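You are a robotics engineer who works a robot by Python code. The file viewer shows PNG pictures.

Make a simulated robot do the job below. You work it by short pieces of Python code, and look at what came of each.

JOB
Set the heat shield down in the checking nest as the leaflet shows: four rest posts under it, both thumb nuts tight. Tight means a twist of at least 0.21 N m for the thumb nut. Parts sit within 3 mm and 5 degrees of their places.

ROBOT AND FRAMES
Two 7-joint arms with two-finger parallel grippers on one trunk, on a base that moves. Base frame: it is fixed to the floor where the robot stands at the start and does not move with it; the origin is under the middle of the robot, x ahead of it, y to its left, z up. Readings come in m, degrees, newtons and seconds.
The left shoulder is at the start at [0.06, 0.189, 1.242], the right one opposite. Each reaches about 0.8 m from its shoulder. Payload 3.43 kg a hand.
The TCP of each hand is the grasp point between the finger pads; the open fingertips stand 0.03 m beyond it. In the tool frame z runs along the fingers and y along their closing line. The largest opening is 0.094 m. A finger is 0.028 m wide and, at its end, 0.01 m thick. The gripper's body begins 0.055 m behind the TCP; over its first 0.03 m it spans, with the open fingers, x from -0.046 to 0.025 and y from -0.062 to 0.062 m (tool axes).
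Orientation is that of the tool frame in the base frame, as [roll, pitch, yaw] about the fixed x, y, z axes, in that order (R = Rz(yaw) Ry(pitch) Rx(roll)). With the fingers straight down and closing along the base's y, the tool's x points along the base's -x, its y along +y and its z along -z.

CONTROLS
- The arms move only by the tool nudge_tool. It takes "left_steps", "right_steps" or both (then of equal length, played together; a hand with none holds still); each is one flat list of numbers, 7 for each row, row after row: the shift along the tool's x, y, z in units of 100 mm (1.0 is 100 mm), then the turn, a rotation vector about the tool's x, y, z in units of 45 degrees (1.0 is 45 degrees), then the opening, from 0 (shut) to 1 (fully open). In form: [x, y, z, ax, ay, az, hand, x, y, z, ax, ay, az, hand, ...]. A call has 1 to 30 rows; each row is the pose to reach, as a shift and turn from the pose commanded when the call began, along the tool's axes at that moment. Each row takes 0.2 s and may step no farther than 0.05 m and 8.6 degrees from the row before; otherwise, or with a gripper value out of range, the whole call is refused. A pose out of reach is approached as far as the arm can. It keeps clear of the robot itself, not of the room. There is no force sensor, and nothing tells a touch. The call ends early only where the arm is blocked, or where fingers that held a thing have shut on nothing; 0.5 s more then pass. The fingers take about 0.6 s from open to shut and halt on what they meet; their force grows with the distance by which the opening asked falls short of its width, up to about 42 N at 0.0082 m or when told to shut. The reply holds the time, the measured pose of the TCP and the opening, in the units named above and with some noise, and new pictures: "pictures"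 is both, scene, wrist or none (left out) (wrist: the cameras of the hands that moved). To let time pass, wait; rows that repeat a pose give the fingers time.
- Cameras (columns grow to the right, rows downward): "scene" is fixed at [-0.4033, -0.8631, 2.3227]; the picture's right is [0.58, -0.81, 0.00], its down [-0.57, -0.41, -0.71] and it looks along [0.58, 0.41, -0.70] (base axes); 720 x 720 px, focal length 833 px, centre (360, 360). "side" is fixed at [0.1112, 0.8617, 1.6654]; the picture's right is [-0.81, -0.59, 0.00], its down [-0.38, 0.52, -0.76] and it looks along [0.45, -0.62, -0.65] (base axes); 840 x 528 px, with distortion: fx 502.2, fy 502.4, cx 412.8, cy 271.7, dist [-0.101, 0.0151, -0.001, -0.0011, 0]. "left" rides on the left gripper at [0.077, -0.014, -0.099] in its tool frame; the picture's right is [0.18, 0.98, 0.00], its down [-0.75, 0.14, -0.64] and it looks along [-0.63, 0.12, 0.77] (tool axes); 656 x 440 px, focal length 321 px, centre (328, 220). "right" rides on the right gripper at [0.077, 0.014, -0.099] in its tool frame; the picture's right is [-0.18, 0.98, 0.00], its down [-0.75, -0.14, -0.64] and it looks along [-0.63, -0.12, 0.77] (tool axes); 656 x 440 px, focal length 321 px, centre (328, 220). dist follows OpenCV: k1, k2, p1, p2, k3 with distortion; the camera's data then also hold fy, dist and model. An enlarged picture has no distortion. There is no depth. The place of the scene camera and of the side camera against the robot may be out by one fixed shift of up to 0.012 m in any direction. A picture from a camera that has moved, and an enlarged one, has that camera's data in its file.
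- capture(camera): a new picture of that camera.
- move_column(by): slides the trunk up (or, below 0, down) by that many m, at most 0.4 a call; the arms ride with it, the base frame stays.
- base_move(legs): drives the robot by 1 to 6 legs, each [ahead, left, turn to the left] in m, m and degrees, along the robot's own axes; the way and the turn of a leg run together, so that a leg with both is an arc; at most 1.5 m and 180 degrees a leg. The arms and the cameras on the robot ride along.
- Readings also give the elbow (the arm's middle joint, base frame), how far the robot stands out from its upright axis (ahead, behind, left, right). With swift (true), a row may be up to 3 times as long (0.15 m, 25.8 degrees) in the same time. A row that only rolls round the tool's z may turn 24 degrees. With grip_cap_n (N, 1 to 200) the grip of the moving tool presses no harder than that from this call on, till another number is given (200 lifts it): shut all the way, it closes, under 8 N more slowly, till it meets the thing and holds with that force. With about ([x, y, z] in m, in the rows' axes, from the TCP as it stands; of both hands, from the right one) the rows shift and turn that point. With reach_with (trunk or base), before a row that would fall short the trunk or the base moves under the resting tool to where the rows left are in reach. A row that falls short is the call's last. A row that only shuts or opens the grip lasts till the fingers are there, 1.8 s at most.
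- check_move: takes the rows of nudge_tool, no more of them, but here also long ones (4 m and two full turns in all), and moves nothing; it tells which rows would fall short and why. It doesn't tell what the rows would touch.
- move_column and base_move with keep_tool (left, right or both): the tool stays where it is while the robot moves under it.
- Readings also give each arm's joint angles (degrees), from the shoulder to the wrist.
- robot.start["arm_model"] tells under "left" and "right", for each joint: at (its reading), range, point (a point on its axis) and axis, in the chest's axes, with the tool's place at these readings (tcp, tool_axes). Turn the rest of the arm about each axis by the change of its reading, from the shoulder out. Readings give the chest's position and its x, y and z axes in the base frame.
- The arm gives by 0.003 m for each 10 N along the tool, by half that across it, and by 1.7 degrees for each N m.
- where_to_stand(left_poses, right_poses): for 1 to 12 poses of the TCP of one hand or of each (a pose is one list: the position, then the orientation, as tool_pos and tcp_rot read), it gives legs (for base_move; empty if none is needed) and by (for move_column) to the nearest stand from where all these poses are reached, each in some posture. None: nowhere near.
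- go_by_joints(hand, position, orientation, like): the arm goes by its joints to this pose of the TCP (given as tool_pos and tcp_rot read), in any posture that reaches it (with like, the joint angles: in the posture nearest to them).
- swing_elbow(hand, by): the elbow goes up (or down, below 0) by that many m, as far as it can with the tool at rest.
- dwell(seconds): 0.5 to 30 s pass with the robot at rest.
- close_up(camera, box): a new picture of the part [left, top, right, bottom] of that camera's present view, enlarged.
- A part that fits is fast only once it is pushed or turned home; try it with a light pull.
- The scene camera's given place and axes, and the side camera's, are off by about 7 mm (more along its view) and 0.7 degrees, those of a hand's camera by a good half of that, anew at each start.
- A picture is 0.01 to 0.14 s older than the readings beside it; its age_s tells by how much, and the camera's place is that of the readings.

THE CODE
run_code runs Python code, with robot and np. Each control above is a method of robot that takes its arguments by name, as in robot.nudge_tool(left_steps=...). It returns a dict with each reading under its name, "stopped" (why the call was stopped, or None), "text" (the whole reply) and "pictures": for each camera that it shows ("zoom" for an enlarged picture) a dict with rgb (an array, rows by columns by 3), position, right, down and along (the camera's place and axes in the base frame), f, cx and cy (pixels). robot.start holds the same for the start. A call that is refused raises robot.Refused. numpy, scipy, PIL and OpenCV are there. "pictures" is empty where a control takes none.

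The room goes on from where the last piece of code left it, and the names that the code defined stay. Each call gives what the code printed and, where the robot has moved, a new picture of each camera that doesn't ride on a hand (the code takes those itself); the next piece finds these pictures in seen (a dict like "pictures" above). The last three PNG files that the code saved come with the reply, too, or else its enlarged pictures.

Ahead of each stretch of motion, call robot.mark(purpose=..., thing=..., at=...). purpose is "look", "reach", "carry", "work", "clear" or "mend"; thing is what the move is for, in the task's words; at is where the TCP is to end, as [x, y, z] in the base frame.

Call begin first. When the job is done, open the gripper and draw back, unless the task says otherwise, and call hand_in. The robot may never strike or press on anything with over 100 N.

Request:
begin()

```text
The code runs in /workdir/runs/start0.
clock: 0.0
left_tool_pos: [0.3911, 0.1364, 1.2177]
left_tcp_rot: [-180.0, -0.1, -179.9]
left_width: 0.0941
left_joint angles: [-8.9, 18.6, -16.5, 122.8, 0.0, 55.0, 8.9]
left_elbow: [0.1516, 0.1744, 1.5501]
right_tool_pos: [0.2868, -0.4659, 1.1581]
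right_tcp_rot: [180.0, -0.1, -180.0]
right_width: 0.0941
right_joint angles: [50.7, 17.6, 3.9, 112.5, 0.0, 46.0, -50.7]
right_elbow: [0.1474, -0.2974, 1.527]
trunk travel left (down, up): [-0.814, 0.176]
robot x, y, heading: [-0.0, 0.0009, 0.1]
stands out: [0.436, 0.23, 0.263, 0.528]
chest position: [0.0013, -0.0017, 1.2419]
chest axes: [[1.0, 0.0, -0.001], [0.0, 1.0, 0.0009], [0.001, -0.0009, 1.0]]
at 0 s; pictures: scene, side
```

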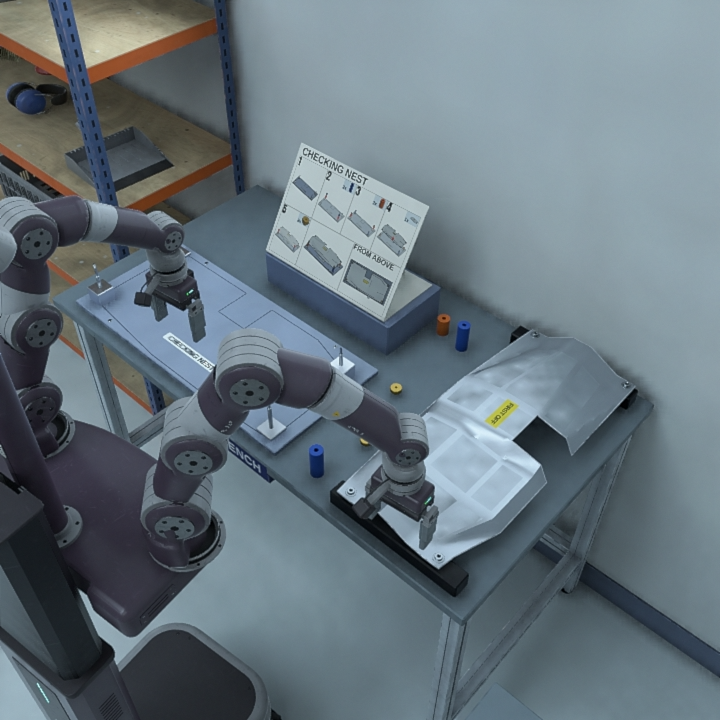

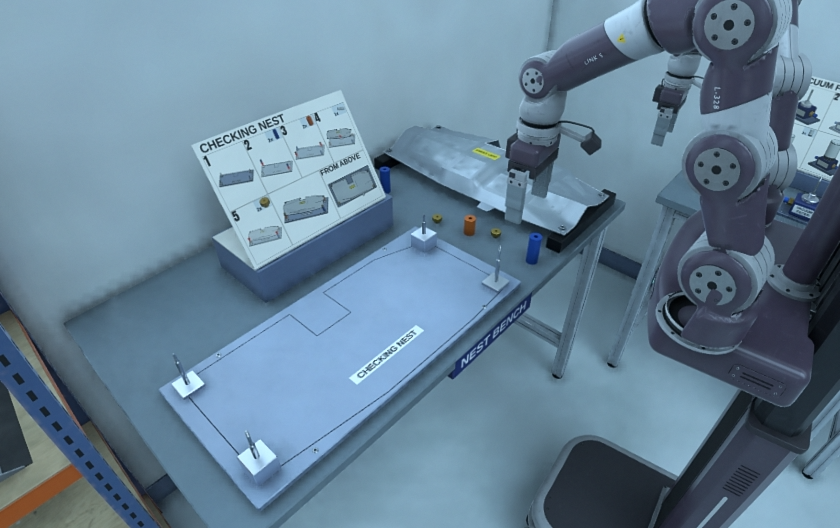

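```python
print(robot.start.keys())
print(robot.start['arm_model'])
from PIL import Image
def sv(p,name,scale=1):
    im=Image.fromarray(p['rgb'] if isinstance(p,dict) else p)
    if scale!=1: im=im.resize((int(im.width*scale),int(im.height*scale)),Image.LANCZOS)
    im.save(name)
r=robot.close_up(camera='scene',box=[255,135,445,325]); print(r['text']); sv(r['pictures']['zoom'],'a.png')
print({k:v for k,v in r['pictures']['zoom'].items() if k!='rgb'}, r['pictures']['zoom']['rgb'].shape)
r=robot.close_up(camera='side',box=[185,80,395,280]); sv(r['pictures']['zoom'],'b.png')
print({k:v for k,v in r['pictures']['zoom'].items() if k!='rgb'}, r['pictures']['zoom']['rgb'].shape)
```

```text
dict_keys(['stopped', 'text', 'clock', 'left_tool_pos', 'left_tcp_rot', 'left_width', 'left_joint angles', 'left_elbow', 'right_tool_pos', 'right_tcp_rot', 'right_width', 'right_joint angles', 'right_elbow', 'trunk travel left (down, up)', 'robot x, y, heading', 'stands out', 'chest position', 'chest axes', 'pictures', 'arm_model'])
{'left': {'at': [-8.9, 18.62, -16.53, 122.83, 0.0, 55.01, 8.89], 'range': [[-129.0, 129.0], [-18.0, 155.0], [-26.0, 95.0], [2.0, 147.0], [-164.0, 164.0], [-115.0, 55.0], [-172.0, 172.0]], 'point': [[0.0589, 0.1898, -0.0997], [0.0588, 0.1899, 0.0003], [0.1087, 0.1822, 0.1508], [0.1485, 0.1761, 0.3082], [0.2383, 0.162, 0.2872], [0.3874, 0.1386, 0.1821], [0.3875, 0.1385, 0.1121]], 'axis': [[-0.001, 0.0009, 1.0], [0.1547, 0.988, -0.0007], [0.1547, 0.988, -0.0007], [0.1547, 0.988, -0.0007], [-0.8107, 0.1273, 0.5715], [0.1547, 0.988, -0.0007], [-0.0023, 0.0011, 1.0]], 'slides': [False, False, False, False, False, False, False], 'tcp': [0.3879, 0.1384, -0.0229], 'tool_axes': [[-1.0, 0.0001, -0.0023], [0.0001, 1.0, -0.0011], [0.0023, -0.0011, -1.0]]}, 'right': {'at': [50.7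, 17.64, 3.87, 112.48, 0.0, 46.0, -50.7], 'range': [[-129.0, 129.0], [-18.0, 155.0], [-26.0, 95.0], [2.0, 147.0], [-164.0, 164.0], [-115.0, 55.0], [-172.0, 172.0]], 'point': [[0.0589, -0.1878, -0.0994], [0.0588, -0.1877, 0.0006], [0.0891, -0.2248, 0.152], [0.1463, -0.2947, 0.2871], [0.2011, -0.3616, 0.252], [0.285, -0.4641, 0.1244], [0.2851, -0.4642, 0.0544]], 'axis': [[0.001, -0.0009, -1.0], [0.7738, 0.6334, 0.0002], [0.7738, 0.6334, 0.0002], [0.7738, 0.6334, 0.0002], [0.4564, -0.5573, -0.6936], [0.7738, 0.6335, 0.0002], [0.001, -0.001, -1.0]], 'slides': [False, False, False, False, False, False, False], 'tcp': [0.2852, -0.4643, -0.0806], 'tool_axes': [[-1.0, 0.0, -0.001], [0.0, 1.0, -0.001], [0.001, -0.001, -1.0]]}}
3.79 times; it has an f, cx and cy of its own
{'position': array([-0.4033, -0.8631,  2.3227]), 'right': array([ 0.5833, -0.8123,  0.    ]), 'down': array([-0.5712, -0.4102, -0.711 ]), 'along': array([ 0.5775,  0.4147, -0.7032]), 'f': 3157.5, 'cx': 397.9, 'cy': 852.6, 'age_s': 0.074} (720, 720, 3)
{'position': array([0.1112, 0.8617, 1.6654]), 'right': array([-0.8089, -0.588 ,  0.    ]), 'down': array([-0.3795,  0.5222, -0.7637]), 'along': array([ 0.4491, -0.6178, -0.6455]), 'f': 1277.5, 'cx': 742.2, 'cy': 503.9, 'age_s': 0.118} (526, 840, 3)
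at 0 s; pictures: a.png, b.png
```

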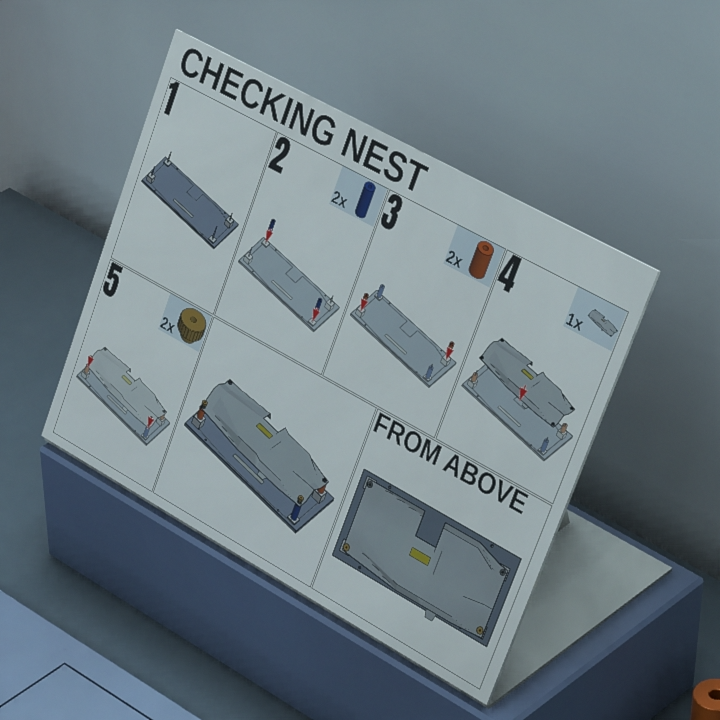

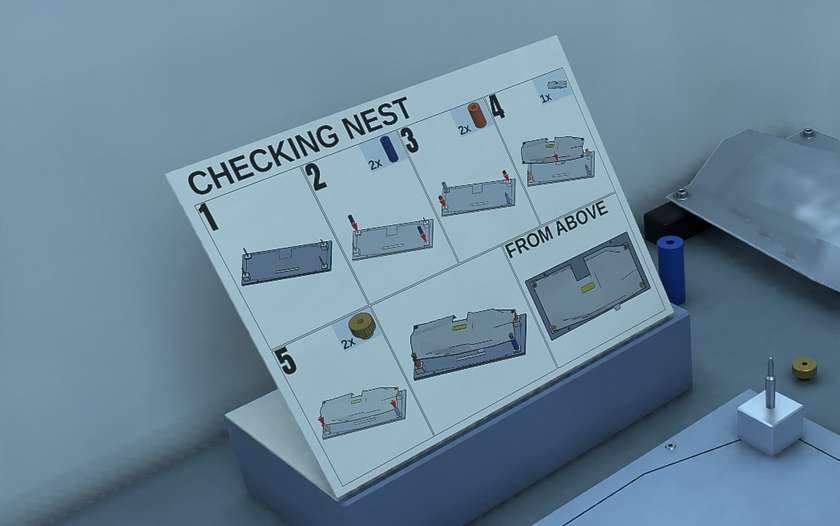

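```python
def cu(cam,box,name=None):
    p=robot.close_up(camera=cam,box=box)['pictures']['zoom']
    if name: sv(p,name)
    return p
cu('scene',[305,165,395,255],'a.png');cu('scene',[268,200,358,290],'b.png');cu('scene',[330,240,405,315],'c.png')
```

```text
at 0 s; pictures: a.png, b.png, c.png
```

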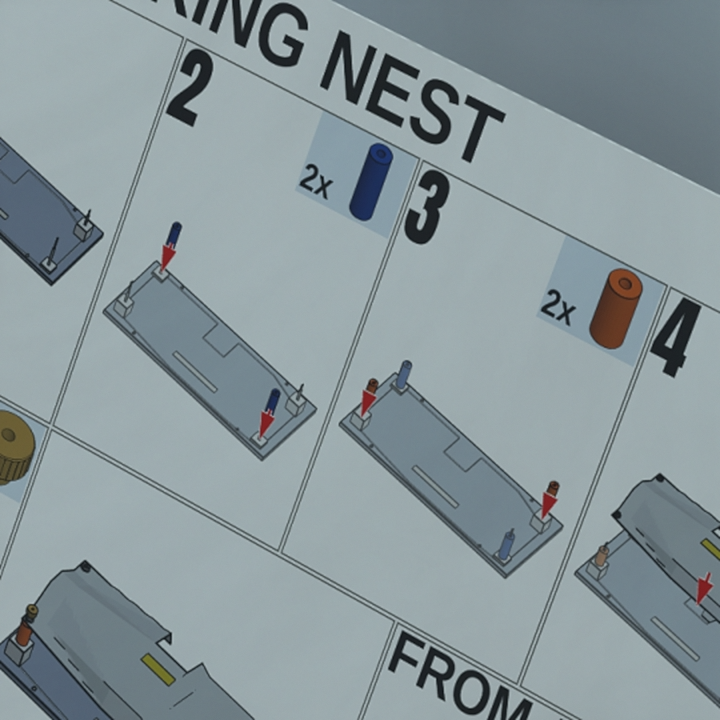

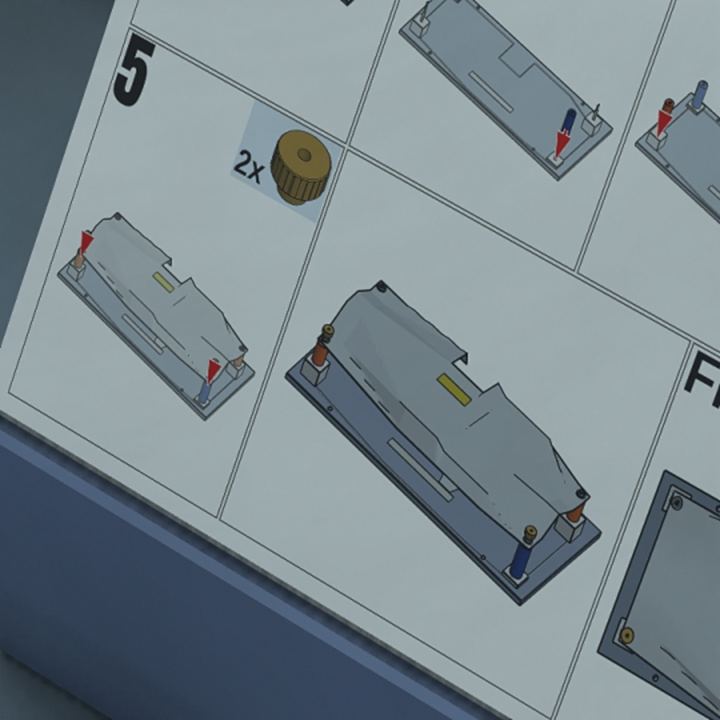

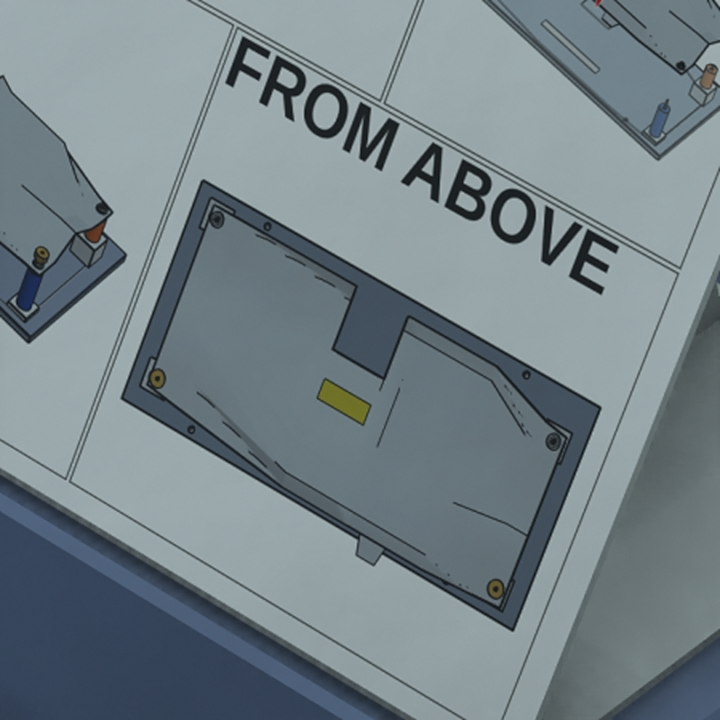

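```python
cu('scene',[320,290,660,630],'a.png');cu('side',[370,110,640,280],'b.png');cu('side',[400,190,560,300],'c.png')
```

```text
at 0 s; pictures: a.png, b.png, c.png
```

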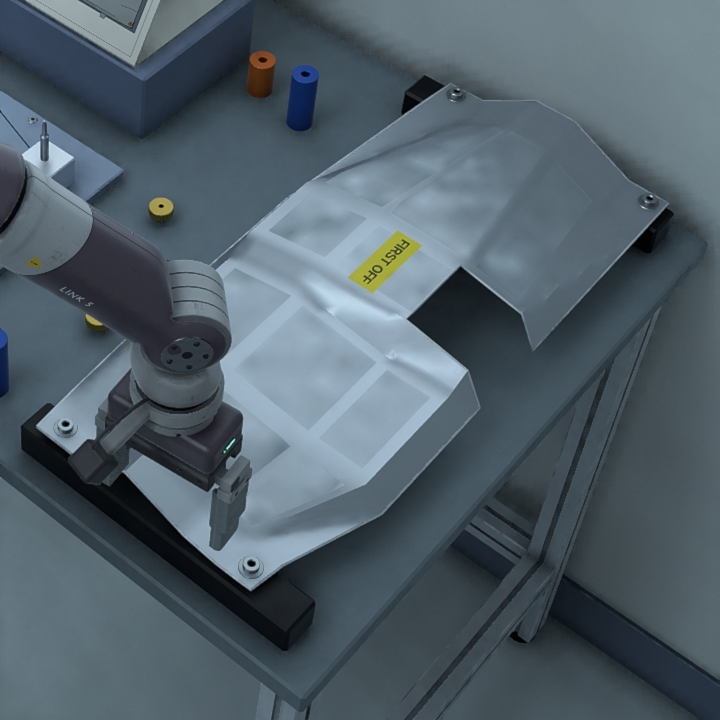

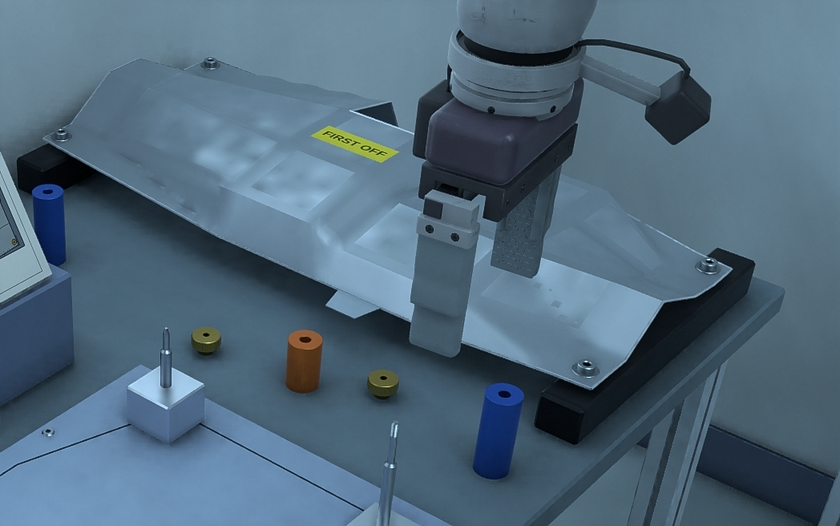

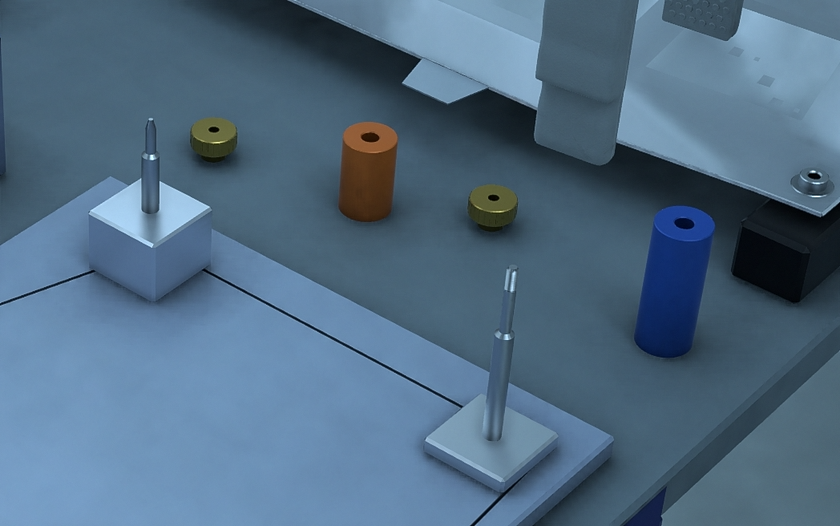

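```python
pl=robot.capture(camera='left');print(pl['text']);pr=robot.capture(camera='right')
PL0=pl['pictures']['left'];PR0=pr['pictures']['right']
sv(PL0,'a.png',1.5);sv(PR0,'b.png',1.5)
for p in (PL0,PR0,robot.start['pictures']['side'],robot.start['pictures']['scene']): print({k:v for k,v in p.items() if k!='rgb'})
cu('side',[140,330,330,520],'c.png')
```

```text
taken
{'position': array([0.3125, 0.1223, 1.3169]), 'right': array([-1.835e-01,  9.830e-01,  8.000e-04]), 'down': array([0.7535, 0.1403, 0.6424]), 'along': array([ 0.6313,  0.1185, -0.7664]), 'f': 320.9, 'cx': 328.0, 'cy': 220.0, 'age_s': 0.027}
{'position': array([ 0.2106, -0.452 ,  1.26  ]), 'right': array([0.1832, 0.9831, 0.001 ]), 'down': array([ 0.7549, -0.1412,  0.6405]), 'along': array([ 0.6297, -0.1166, -0.768 ]), 'f': 320.9, 'cx': 328.0, 'cy': 220.0, 'age_s': 0.047}
{'position': array([0.1112, 0.8617, 1.6654]), 'right': array([-0.8089, -0.588 ,  0.    ]), 'down': array([-0.3795,  0.5222, -0.7637]), 'along': array([ 0.4491, -0.6178, -0.6455]), 'f': 502.2, 'cx': 412.8, 'cy': 271.7, 'fy': 502.4, 'dist': array([-0.101 ,  0.0151, -0.001 , -0.0011,  0.    ]), 'model': 'radial', 'age_s': 0.118}
{'position': array([-0.4033, -0.8631,  2.3227]), 'right': array([ 0.5833, -0.8123,  0.    ]), 'down': array([-0.5712, -0.4102, -0.711 ]), 'along': array([ 0.5775,  0.4147, -0.7032]), 'f': 833.2, 'cx': 360.0, 'cy': 360.0, 'age_s': 0.074}
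at 0 s; pictures: a.png, b.png, c.png
```

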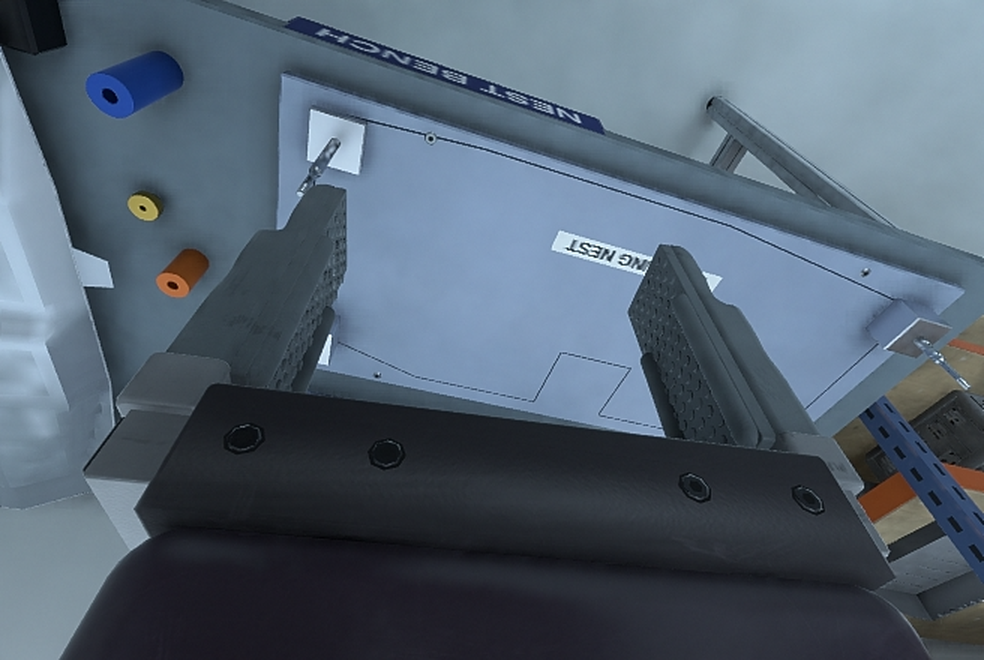

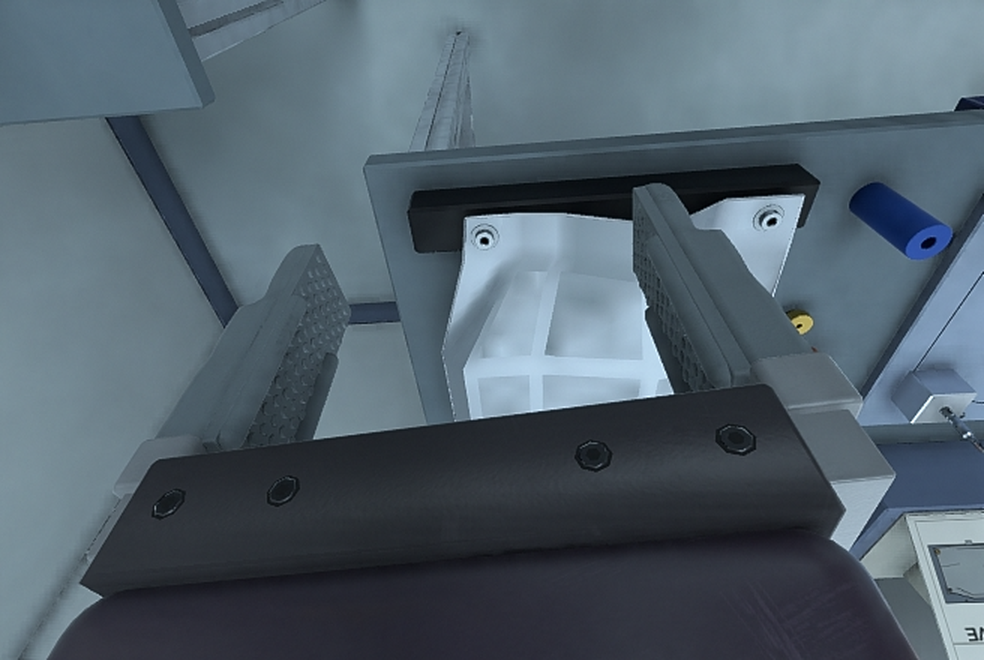

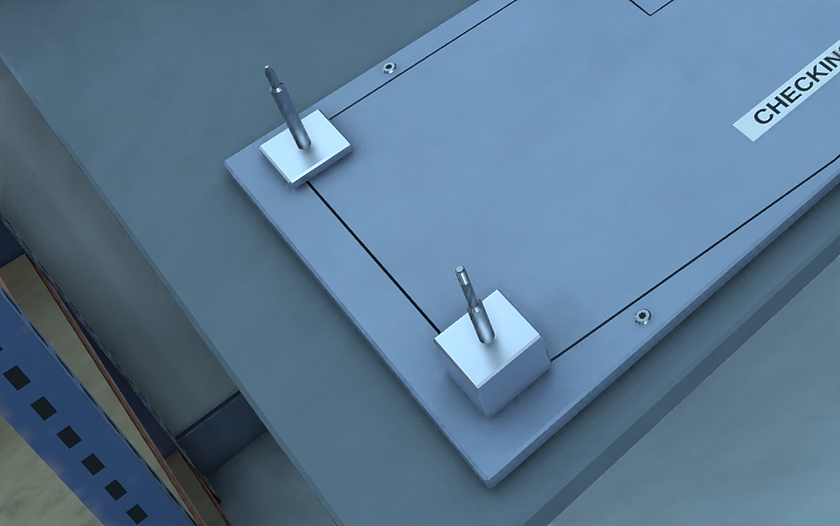

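```python
import cv2
from scipy.spatial.transform import Rotation as Rot
from scipy.optimize import least_squares
from PIL import ImageDraw
np.set_printoptions(precision=4,suppress=True,linewidth=160)
def ray(p,u,v):
    if 'dist' in p and p.get('dist') is not None:
        K=np.array([[p['f'],0,p['cx']],[0,p.get('fy',p['f']),p['cy']],[0,0,1]])
        x,y=cv2.undistortPoints(np.array([[[u,v]]],float),K,np.array(p['dist'],float))[0,0]
    else: x,y=(u-p['cx'])/p['f'],(v-p['cy'])/p['f']
    d=np.array(p['along'])+x*np.array(p['right'])+y*np.array(p['down'])
    return np.array(p['position'],float),d/np.linalg.norm(d)
def proj(p,X):
    d=np.array(X,float)-p['position']; z=d@p['along']; x=d@p['right']/z; y=d@p['down']/z
    if 'dist' in p and p.get('dist') is not None:
        k1,k2,p1,p2,k3=p['dist']; r2=x*x+y*y; k=1+k1*r2+k2*r2*r2+k3*r2**3
        x,y=x*k+2*p1*x*y+p2*(r2+2*x*x), y*k+p1*(r2+2*y*y)+2*p2*x*y
    return np.array([p['cx']+p['f']*x,p['cy']+p.get('fy',p['f'])*y]).T
def tri(obs):
    A=np.zeros((3,3));b=np.zeros(3);rs=[ray(*o) for o in obs]
    for o,d in rs:
        M=np.eye(3)-np.outer(d,d);A+=M;b+=M@o
    X=np.linalg.solve(A,b)
    return X,[round(1000*np.linalg.norm(np.cross(X-o,d)),1) for o,d in rs]
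def onz(p,u,v,z):
    o,d=ray(p,u,v); return o+d*(z-o[2])/d[2]
SC=robot.start['pictures']['scene'];SI=robot.start['pictures']['side']
print('B1',tri([(SC,316,448),(SI,535,236),(PL0,110/1.5,95/1.5),(PR0,929/1.5,241/1.5)]))
print('B2',tri([(SC,464,325),(SI,385,169)]))
print('N2',tri([(SC,396,387),(SI,437,217)]))
print('N1',tri([(SI,496,231),(PL0,143/1.5,208/1.5),(PR0,799/1.5,324/1.5)]))
print('O1',tri([(SI,470,217),(PL0,173/1.5,285/1.5)]))
print('NRtip',tri([(SC,269,406),(SI,499,247),(PL0,302/1.5,190/1.5)]))
print('FRtip',tri([(SC,341,347),(SI,424,216)]))
print('NLtip',tri([(SC,94,265),(SI,247,431),(PL0,967/1.5,386/1.5)]))
print('plate NR',tri([(SC,274,452),(SI,521,282),(PL0,282/1.5,73/1.5)]))
print('plate NL',tri([(SC,76,302),(SI,258,508),(PL0,963/1.5,289/1.5)]))
print('table NR',tri([(SC,463,620),(SI,627,202),(PR0,364/1.5,164/1.5)]))
```

```text
B1 (array([ 0.4604, -0.1365,  0.929 ]), [np.float64(13.8), np.float64(2.5), np.float64(3.1), np.float64(11.7)])
B2 (array([ 0.9795, -0.1833,  0.9322]), [np.float64(6.8), np.float64(6.8)])
N2 (array([ 0.7551, -0.1338,  0.8731]), [np.float64(6.0), np.float64(6.0)])
N1 (array([ 0.5916, -0.1871,  0.8593]), [np.float64(2.7), np.float64(2.7), np.float64(0.1)])
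O1 (array([ 0.6573, -0.1543,  0.8968]), [np.float64(1.5), np.float64(1.5)])
NRtip (array([0.4828, 0.0125, 0.9719]), [np.float64(7.4), np.float64(2.9), np.float64(4.8)])
FRtip (array([ 0.7113, -0.0039,  0.9654]), [np.float64(7.2), np.float64(7.2)])
NLtip (array([0.5733, 0.6715, 0.9835]), [np.float64(11.1), np.float64(4.4), np.float64(9.4)])
plate NR (array([ 0.4349, -0.0262,  0.8731]), [np.float64(4.2), np.float64(6.3), np.float64(5.3)])
plate NL (array([0.5245, 0.7241, 0.8667]), [np.float64(11.3), np.float64(3.4), np.float64(10.2)])
table NR (array([ 0.3401, -0.5753,  0.8579]), [np.float64(7.3), np.float64(6.4), np.float64(10.0)])
at 0 s; pictures: none, as the robot has not moved
```

```python
for i in range(4):
    r=robot.capture(camera='right');p=r['pictures']['right'];print(p['position'],p['right'],p['along'], list(r.keys()))
for i in range(2):
    p=cu('left',[150,30,260,140]);print({k:v for k,v in p.items() if k!='rgb'},p['rgb'].shape)
sv(p,'a.png')
r=robot.check_move(left_steps=[0,0,0,0,0,0,1]);print(r)
```

```text
[ 0.2106 -0.452   1.26  ] [0.1832 0.9831 0.001 ] [ 0.6297 -0.1166 -0.768 ] ['stopped', 'text', 'taken', 'pictures']
[ 0.2106 -0.452   1.26  ] [0.1832 0.9831 0.001 ] [ 0.6297 -0.1166 -0.768 ] ['stopped', 'text', 'taken', 'pictures']
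[ 0.2106 -0.452   1.26  ] [0.1832 0.9831 0.001 ] [ 0.6297 -0.1166 -0.768 ] ['stopped', 'text', 'taken', 'pictures']
[ 0.2106 -0.452   1.26  ] [0.1832 0.9831 0.001 ] [ 0.6297 -0.1166 -0.768 ] ['stopped', 'text', 'taken', 'pictures']
{'position': array([0.3125, 0.1223, 1.3169]), 'right': array([-0.1835,  0.983 ,  0.0008]), 'down': array([0.7535, 0.1403, 0.6424]), 'along': array([ 0.6313,  0.1185, -0.7664]), 'f': 1283.4, 'cx': 820.0, 'cy': 760.0, 'age_s': 0.027} (440, 656, 3)
{'position': array([0.3125, 0.1223, 1.3169]), 'right': array([-0.1835,  0.983 ,  0.0008]), 'down': array([0.7535, 0.1403, 0.6424]), 'along': array([ 0.6313,  0.1185, -0.7664]), 'f': 1283.4, 'cx': 820.0, 'cy': 760.0, 'age_s': 0.027} (440, 656, 3)
{'stopped': None, 'text': 'every row is in reach', 'every row is in reach': '', 'pictures': {}}
at 0 s; pictures: scene, side, a.png
```

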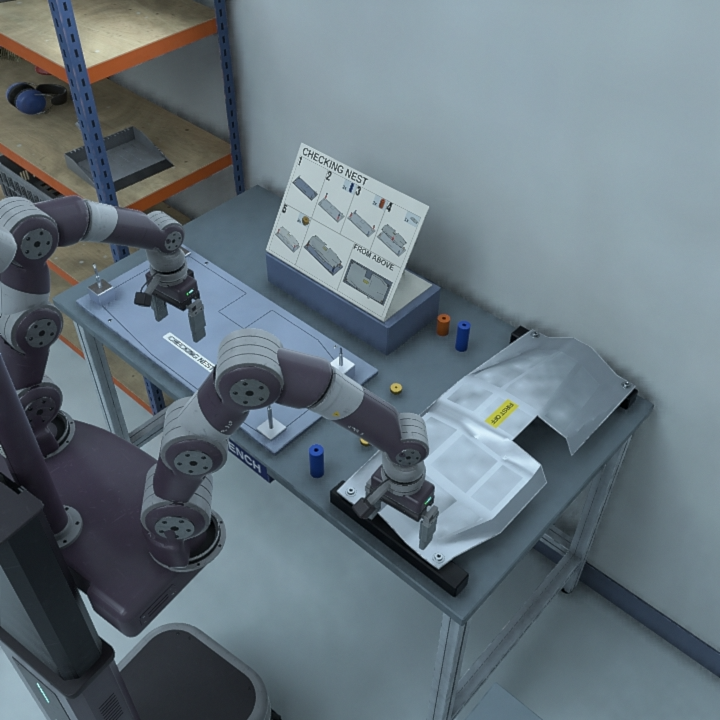

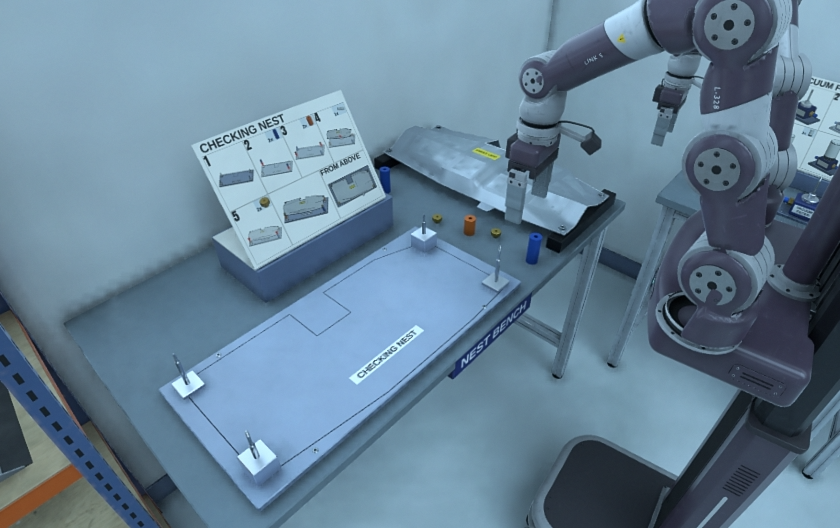

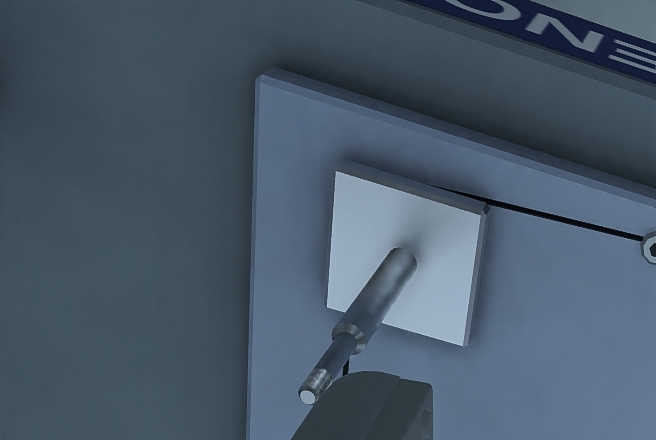

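```python
FULL={'scene':SC,'side':SI,'left':PL0,'right':PR0}
def norm_xy(p,u,v):
    o,d=ray(p,u,v); M=np.array([p['right'],p['down'],p['along']]).T; c=np.linalg.solve(M,d); return c[:2]/c[2]
def patch(cam,u,v,mag=8,S=240):
    p=FULL[cam];H,W=p['rgb'].shape[:2]
    hw,hh=W/12,H/12
    if S/mag>2*hh: k=S/mag/(2*hh);hw*=k;hh*=k
    l=min(max(0,u-hw),W-2*hw);t=min(max(0,v-hh),H-2*hh)
    z=cu(cam,[int(round(l)),int(round(t)),int(round(l+2*hw)),int(round(t+2*hh))])
    xy=norm_xy(p,u,v);F=p['f']*mag;s=z['f']/F
    M=np.array([[s,0,z['cx']+z['f']*xy[0]-0.5+s*(0.5-S/2)],[0,s,z['cy']+z['f']*xy[1]-0.5+s*(0.5-S/2)]])
    im=cv2.warpAffine(z['rgb'],M,(S,S),flags=cv2.INTER_CUBIC|cv2.WARP_INVERSE_MAP)
    q={k:z[k] for k in('position','right','down','along')};q.update(rgb=im,f=F,cx=S/2-F*xy[0],cy=S/2-F*xy[1],cam=cam)
    return q
def mosaic(ps,names,fn,cols=4,gain=1.3,marks=None):
    S=ps[0]['rgb'].shape[0];rows=(len(ps)+cols-1)//cols
    im=Image.new('RGB',(S*cols,S*rows));d=ImageDraw.Draw(im)
    for i,(p,n) in enumerate(zip(ps,names)):
        x,y=(i%cols)*S,(i//cols)*S
        im.paste(Image.fromarray(np.clip(p['rgb']*float(gain),0,255).astype(np.uint8)),(x,y))
        for (a,b) in ([(S/2,S/2)] if marks is None else marks[i]):
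            cx,cy=x+a-.5,y+b-.5
            for dx,dy in((1,0),(-1,0),(0,1),(0,-1)): d.line([cx+3*dx,cy+3*dy,cx+10*dx,cy+10*dy],fill=(255,0,0))
        d.text((x+3,y+3),n,fill=(255,255,0));d.rectangle([x,y,x+S,y+S],outline=(0,0,0))
    im.save(fn)
rough={'scene':{'B1':(316,448),'B2':(464,325),'O2':(444,318),'N2':(396,387),'NRtip':(269,406),'FRtip':(341,347),'NLtip':(94,265),'sFR':(335.5,347),'sNL':(110,320),'bNL':(351,491),'bNR':(439,557),'bFL':(535,334),'bFR':(626,384),'nt1':(220,311),'nt2':(244,292),'tNR':(463,620),'shNR':(438,568),'shNL':(337,491),'shFL':(532,329),'no1':(537,416)},
'side':{'B1':(535,236),'B2':(385,169),'O1':(470,217),'N1':(496,231),'N2':(437,217),'NRtip':(499,247),'FRtip':(424,216),'NLtip':(247,431),'FLtip':(174,355),'sFR':(385,249),'sNL':(316,451),'sFL':(219,355),'sNR':(487,298),'bNL':(563,227),'bNR':(602,196),'bFL':(391,151),'bFR':(438,127),'nt1':(317,335),'nt2':(290,315),'nt3':(350,312),'nt4':(323,292),'tNR':(627,202),'shNR':(608,196),'shNL':(565,236),'shFL':(383,153),'no1':(487,144),'tab1':(477,207),'tab2':(486,211)},
'left':{'B1':(73,63),'O1':(115,190),'N1':(95,139),'NRtip':(201,127),'NLtip':(645,257),'sNR':(287,92),'sNL':(577,181),'sFR':(251,250),'nt1':(420,245),'nt3':(374,235),'nt4':(356,267),'nt2':(400,276),'tab1':(75,191),'tab2':(72,174)},
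'right':{'B1':(619,161),'N1':(533,216),'bNL':(515,147),'bNR':(323,160),'tNR':(243,109),'shNR':(310,144),'shNL':(536,131)}}
PAT={}
for cam,fs in rough.items():
    PAT[cam]={n:patch(cam,*uv) for n,uv in fs.items()}
mosaic(list(PAT['scene'].values()),list(PAT['scene']),'a.png',5)
mosaic(list(PAT['side'].values())[:15],list(PAT['side'])[:15],'b.png',5)
mosaic(list(PAT['side'].values())[15:],list(PAT['side'])[15:],'c.png',5)
```

```text
at 0 s; pictures: a.png, b.png, c.png
```

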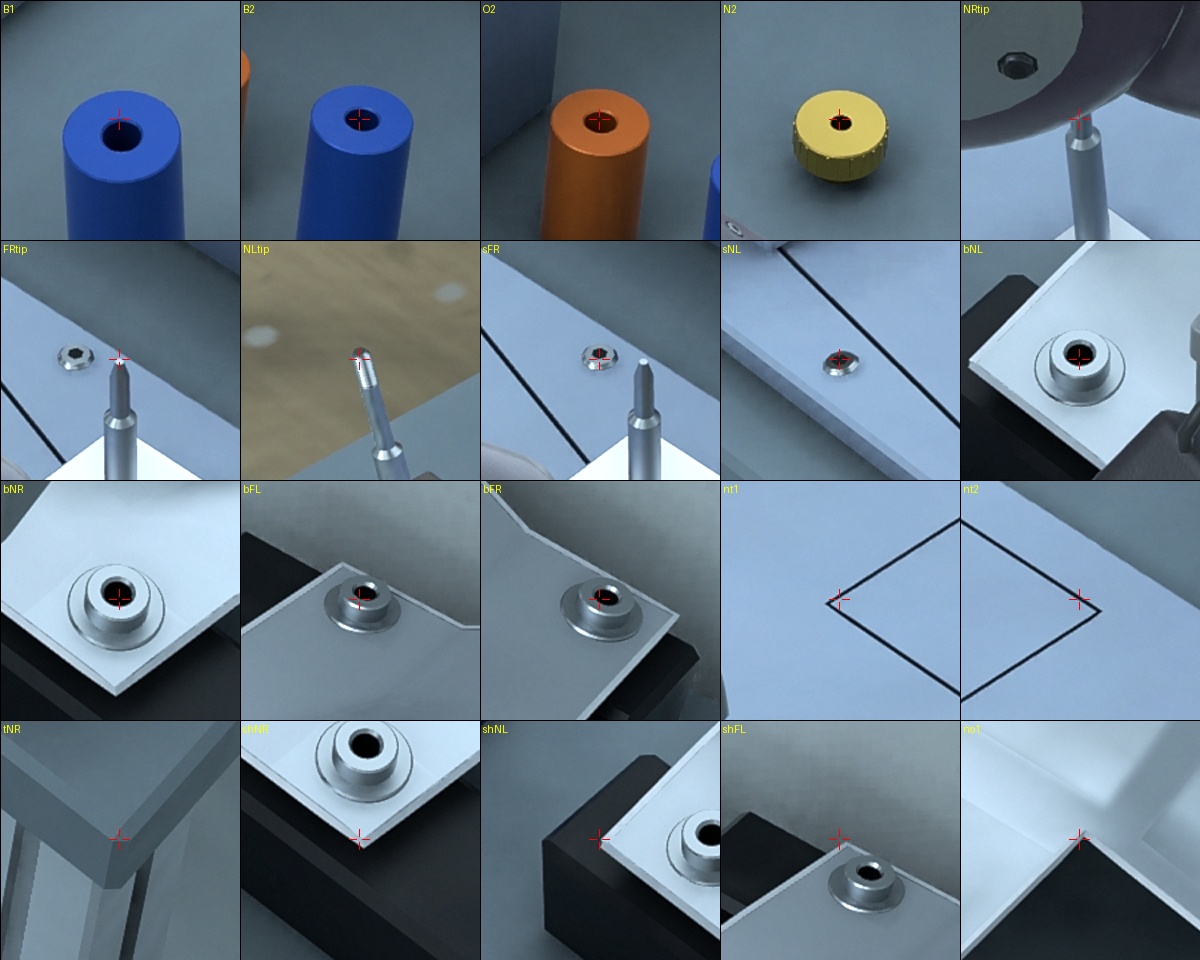

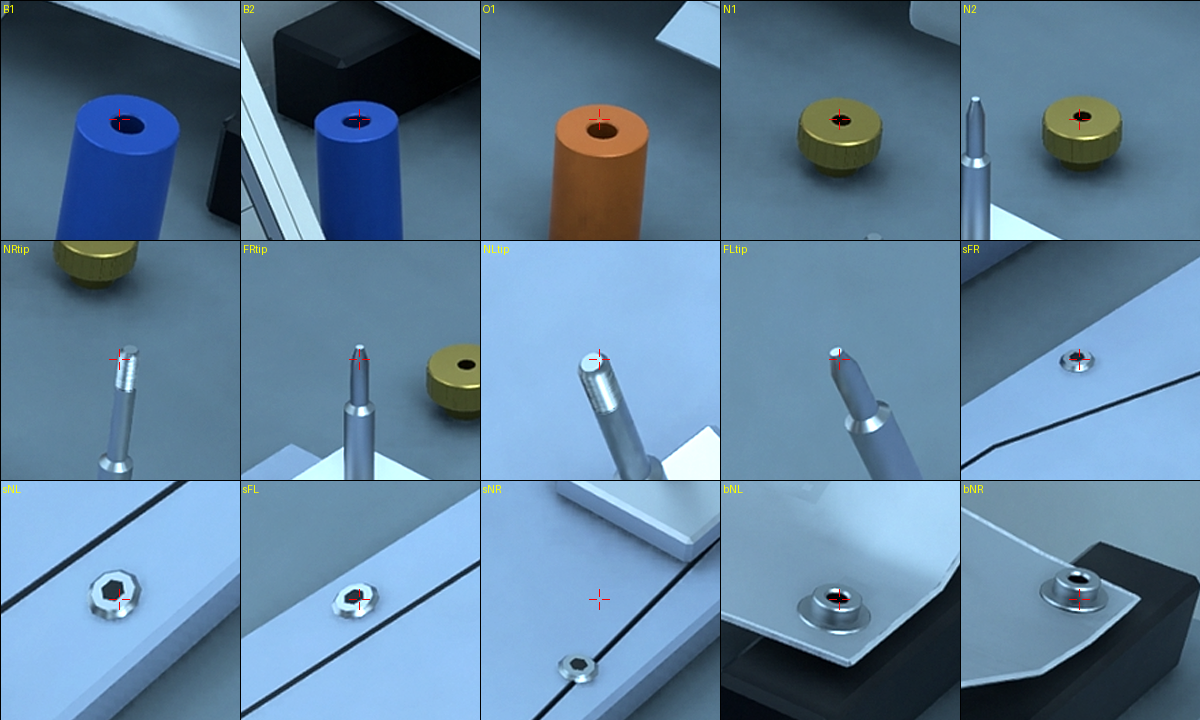

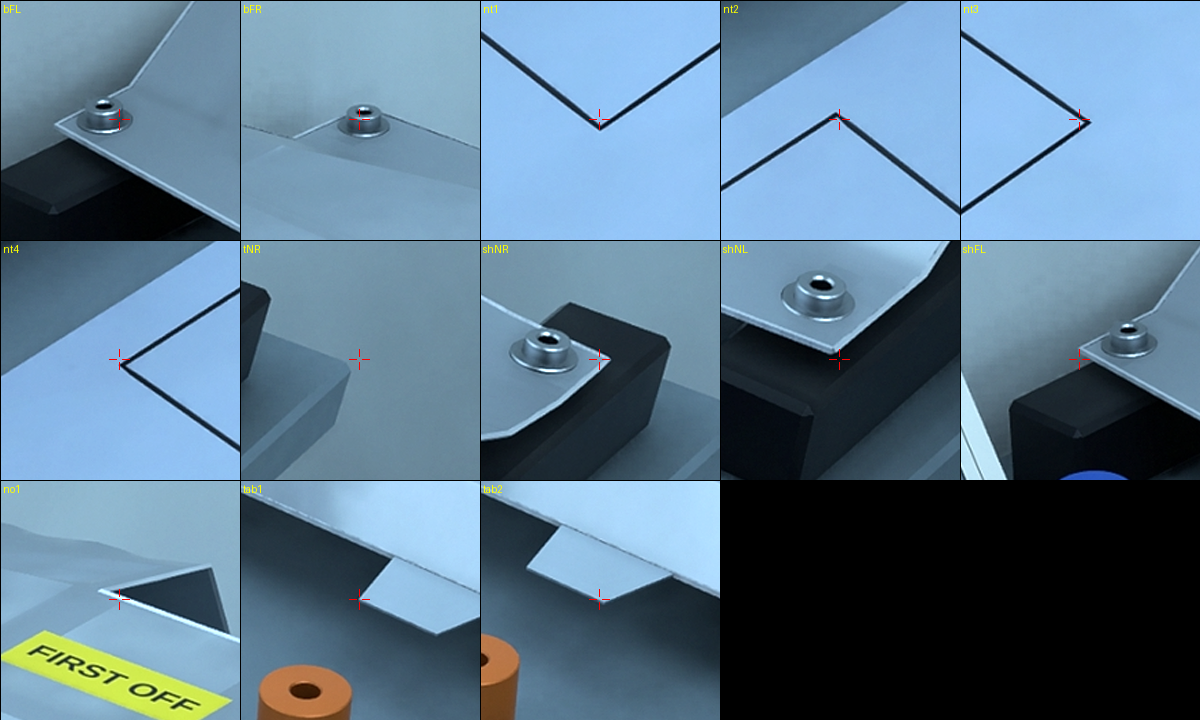

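```python
mosaic(list(PAT['left'].values()),list(PAT['left']),'a.png',5)
mosaic(list(PAT['right'].values()),list(PAT['right']),'b.png',5)
```

```text
at 0 s; pictures: a.png, b.png
```

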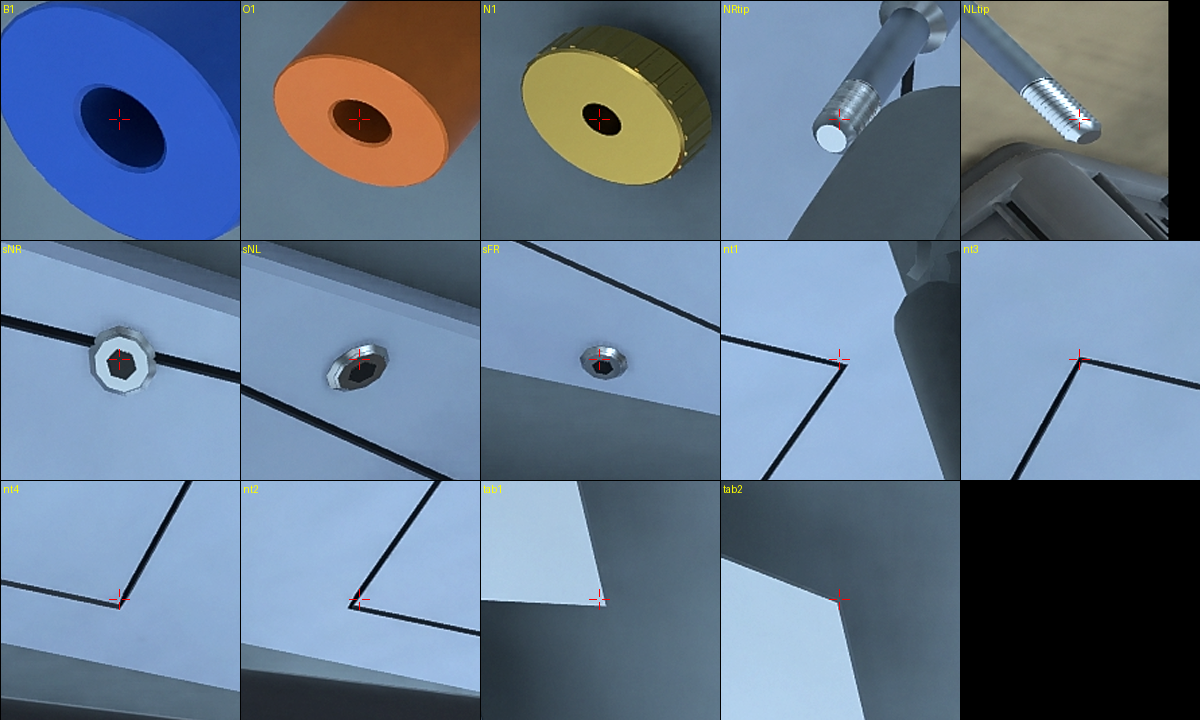

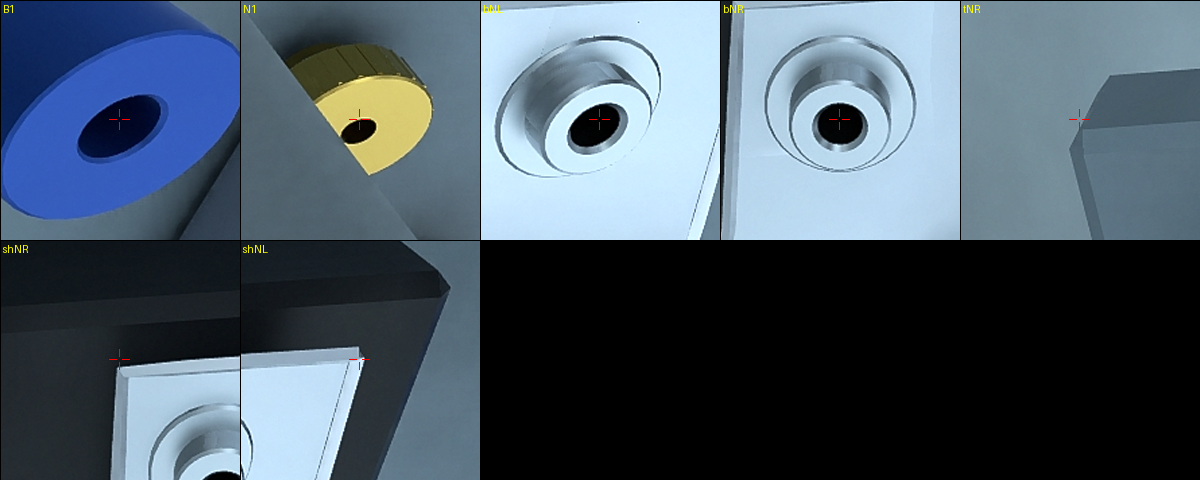

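```python
clk={'scene':{'B1':(122,135.5),'B2':(362,119.5),'O2':(600.5,122),'N2':(841,123),'FRtip':(120,362),'NLtip':(361,353),'sFR':(600,354),'sNL':(840,360),'bNL':(1080,354),'bNR':(118,591),'bFL':(365,591),'bFR':(607,595),'nt1':(827.5,603.5),'nt2':(1101,611.5),'no1':(1084,831)},
'side':{'B1':(127.5,124.5),'B2':(356.5,121),'O1':(602.5,130),'N1':(841.5,120),'N2':(1082.5,116.5),'NRtip':(130,349),'FRtip':(360,347.5),'NLtip':(591.5,362),'FLtip':(835.5,351.5),'sFR':(1077,357),'sNL':(112.5,591),'sFL':(353,597.5),'sNR':(578.5,664),'bNL':(838,596),'bNR':(1078.5,577.5),'bFL':(103,104),'bFR':(364,111),'nt1':(600,128),'nt2':(836.5,115),'nt3':(1089,122.5),'nt4':(122,366),'no1':(100,591),'tab1':(360,599),'tab2':(603,602)},
'left':{'B1':(122,129),'O1':(361,122.5),'N1':(602,119.5),'NRtip':(831,139),'NLtip':(1089,134),'sNR':(121.5,364.5),'sNL':(363,372),'sFR':(603,367),'nt1':(845,366),'nt3':(1080.5,360),'nt4':(119.5,606.5),'nt2':(350,607),'tab1':(606,606),'tab2':(838,603)},
'right':{'B1':(122.5,128.5),'N1':(359,131),'bNL':(597,128),'bNR':(840,127)}}
OBS=[] # cam, view id, pos, R(cols right,down,along), xy, name, sigma(rad)
def orth(p):
    M=np.array([p['right'],p['down'],p['along']]).T;U,_,V=np.linalg.svd(M);return U@V
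def addobs(p,view,name,u,v,spx=1.5,cam=None):
    OBS.append(dict(cam=cam or p['cam'],view=view,pos=np.array(p['position']),R=orth(p),xy=np.array([(u-p['cx'])/p['f'],(v-p['cy'])/p['f']]),name=name,s=spx/p['f']))
for cam,c in clk.items():
    for n,(u,v) in c.items(): addobs(PAT[cam][n],cam+'0',n,u%240,v%240)
SAMEZ=[('nt1','nt2'),('nt1','nt3'),('nt1','nt4'),('sFR','sNL'),('sFR','sNR'),('sFR','sFL'),('N1','N2'),('B1','B2'),('O1','O2'),('NRtip','NLtip'),('FRtip','FLtip'),('bNL','bNR'),('bNL','bFL'),('bNL','bFR')]
CAMS=['scene','side','left','right']
PT={};EXTRA=[]
VS=(0.0004,0.0008)
def BA(verbose=True):
    global PT,CAL,VCAL,COV
    names=sorted({o['name'] for o in OBS});views=sorted({o['view'] for o in OBS if o['cam'] in('left','right')})
    x0=[np.zeros(24+6*len(views))]
    for n in names:
        if n in PT: x0.append(PT[n])
        else:
            o=[o for o in OBS if o['name']==n][0];d=o['R']@np.r_[o['xy'],1];x0.append(o['pos']+d*(0.9-o['pos'][2])/d[2])
    x0=np.concatenate(x0);k=24+6*len(views)
    def un(x): return {c:x[6*i:6*i+6] for i,c in enumerate(CAMS)},{v:x[24+6*i:30+6*i] for i,v in enumerate(views)},{n:x[k+3*i:k+3*i+3] for i,n in enumerate(names)}
    def f(x):
        C,V,P=un(x);r=[];RC={}
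        for o in OBS:
            if o['view'] not in RC:
                c=C[o['cam']]+V.get(o['view'],0);RC[o['view']]=(c[:3],Rot.from_rotvec(c[3:]).as_matrix())
            t,Rc=RC[o['view']];q=Rc.T@(o['R'].T@(P[o['name']]-o['pos'])-t)
            r+=list((q[:2]/q[2]-o['xy'])/o['s'])
        for c in CAMS:
            s=(0.008,0.009) if c in('scene','side') else (0.003,0.005)
            r+=list(C[c][:3]/s[0])+list(C[c][3:]/s[1])
        for v in views: r+=list(V[v][:3]/VS[0])+list(V[v][3:]/VS[1])
        for a,b in SAMEZ:
            if a in P and b in P: r.append((P[a][2]-P[b][2])/0.0002)
        for e in EXTRA: r+=list(e(C,P))
        return np.array(r)
    s=least_squares(f,x0,x_scale=0.001,loss='soft_l1',f_scale=2);CAL,VCAL,P=un(s.x);PT.update(P)
    sd=np.sqrt(np.diag(np.linalg.inv(s.jac.T@s.jac)));sC,_,sP=un(sd)
    if verbose:
        for c in CAMS: print(c,CAL[c][:3]*1000,np.degrees(CAL[c][3:]),'sd',np.round(sC[c][:3]*1000,1))
        for n in names: print(n,PT[n],np.round(sP[n]*1000,1))
    rr=s.fun[:2*len(OBS)].reshape(-1,2)
    print('rms',np.sqrt((rr**2).mean()),[(o['view'],o['name'],np.round(r,1)) for o,r in zip(OBS,rr) if np.abs(r).max()>2.2])
BA()
def cor(p,cam=None,view=None):
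    cam=cam or p['cam'];c=CAL[cam]+(VCAL.get(view,0) if view else 0);R0=orth(p);R=R0@Rot.from_rotvec(c[3:]).as_matrix()
    q=dict(p);q.update(position=np.array(p['position'])+R0@c[:3],right=R[:,0],down=R[:,1],along=R[:,2]);return q
```

```text
scene [ 3.3959  1.803  -7.6974] [-0.2049  0.344  -0.225 ] sd [4.5 3.9 6.8]
side [ 1.8874  0.7565 -3.0727] [ 0.4    -0.3206  0.34  ] sd [4.1 3.3 4.8]
left [-3.5161  0.6782 -0.2617] [-0.1609  0.18   -0.0045] sd [2.8 2.2 2.2]
right [ 4.4543 -1.4206  0.5868] [-0.3397  0.1502  0.3102] sd [3.1 2.3 2.2]
B1 [ 0.4635 -0.1433  0.9275] [2.4 2.8 3. ]
B2 [ 0.9942 -0.1979  0.9275] [4.3 3.5 3. ]
FLtip [0.8349 0.639  0.9615] [4.3 4.6 2.9]
FRtip [ 0.7215 -0.0188  0.9615] [3.2 3.  2.9]
N1 [ 0.5934 -0.1845  0.867 ] [2.8 3.  3.2]
N2 [ 0.766  -0.1497  0.867 ] [3.4 3.1 3.2]
NLtip [0.5806 0.6696 0.9794] [3.5 4.5 2.9]
NRtip [0.49   0.0083 0.9794] [2.5 2.8 2.9]
O1 [ 0.6625 -0.157   0.8975] [3.2 3.2 3.3]
O2 [ 1.0157 -0.1288  0.8975] [4.6 3.6 3.3]
bFL [ 1.0956 -0.3473  0.9061] [4.8 3.9 3.1]
bFR [ 1.0649 -0.6022  0.9062] [4.9 4.3 3.1]
bNL [ 0.4344 -0.2568  0.9061] [2.4 2.8 3. ]
bNR [ 0.4077 -0.4886  0.9062] [2.6 3.3 3.1]
no1 [ 0.8113 -0.4893  0.9521] [3.8 3.7 3. ]
nt1 [0.7222 0.3852 0.8628] [3.5 3.7 3.3]
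nt2 [0.8212 0.3735 0.8628] [3.8 3.8 3.3]
nt3 [0.7107 0.2858 0.8628] [3.3 3.4 3.3]
nt4 [0.8094 0.2744 0.8628] [3.7 3.5 3.3]
sFL [0.8535 0.5506 0.8651] [4.2 4.3 3.2]
sFR [0.796  0.055  0.8651] [3.5 3.2 3.2]
sNL [0.5299 0.5885 0.8651] [3.3 4.1 3.2]
sNR [0.4722 0.0929 0.8651] [2.5 2.9 3.2]
tab1 [ 0.6782 -0.2203  0.8959] [3.4 3.4 3.4]
tab2 [ 0.6456 -0.2172  0.8947] [3.2 3.4 3.4]
rms 0.22897434091258134 []
at 0 s; pictures: none, as the robot has not moved
```

```python
def g(p,name,gain=1.3,scale=1):
    sv(np.clip(p['rgb']*float(gain),0,255).astype(np.uint8),name,scale)
def cuc(cam,box):
    p=cu(cam,[int(b) for b in box]);p=dict(p);p['cam']=cam;return p
Z1=cuc('scene',[470,305,650,485]);g(Z1,'a.png',scale=1.5)
Z2=cuc('scene',[400,400,580,580]);g(Z2,'b.png',scale=1.5)
Z3=cuc('right',[260,90,560,290]);g(Z3,'c.png',1.1,scale=2)
```

```text
at 0 s; pictures: a.png, b.png, c.png
```

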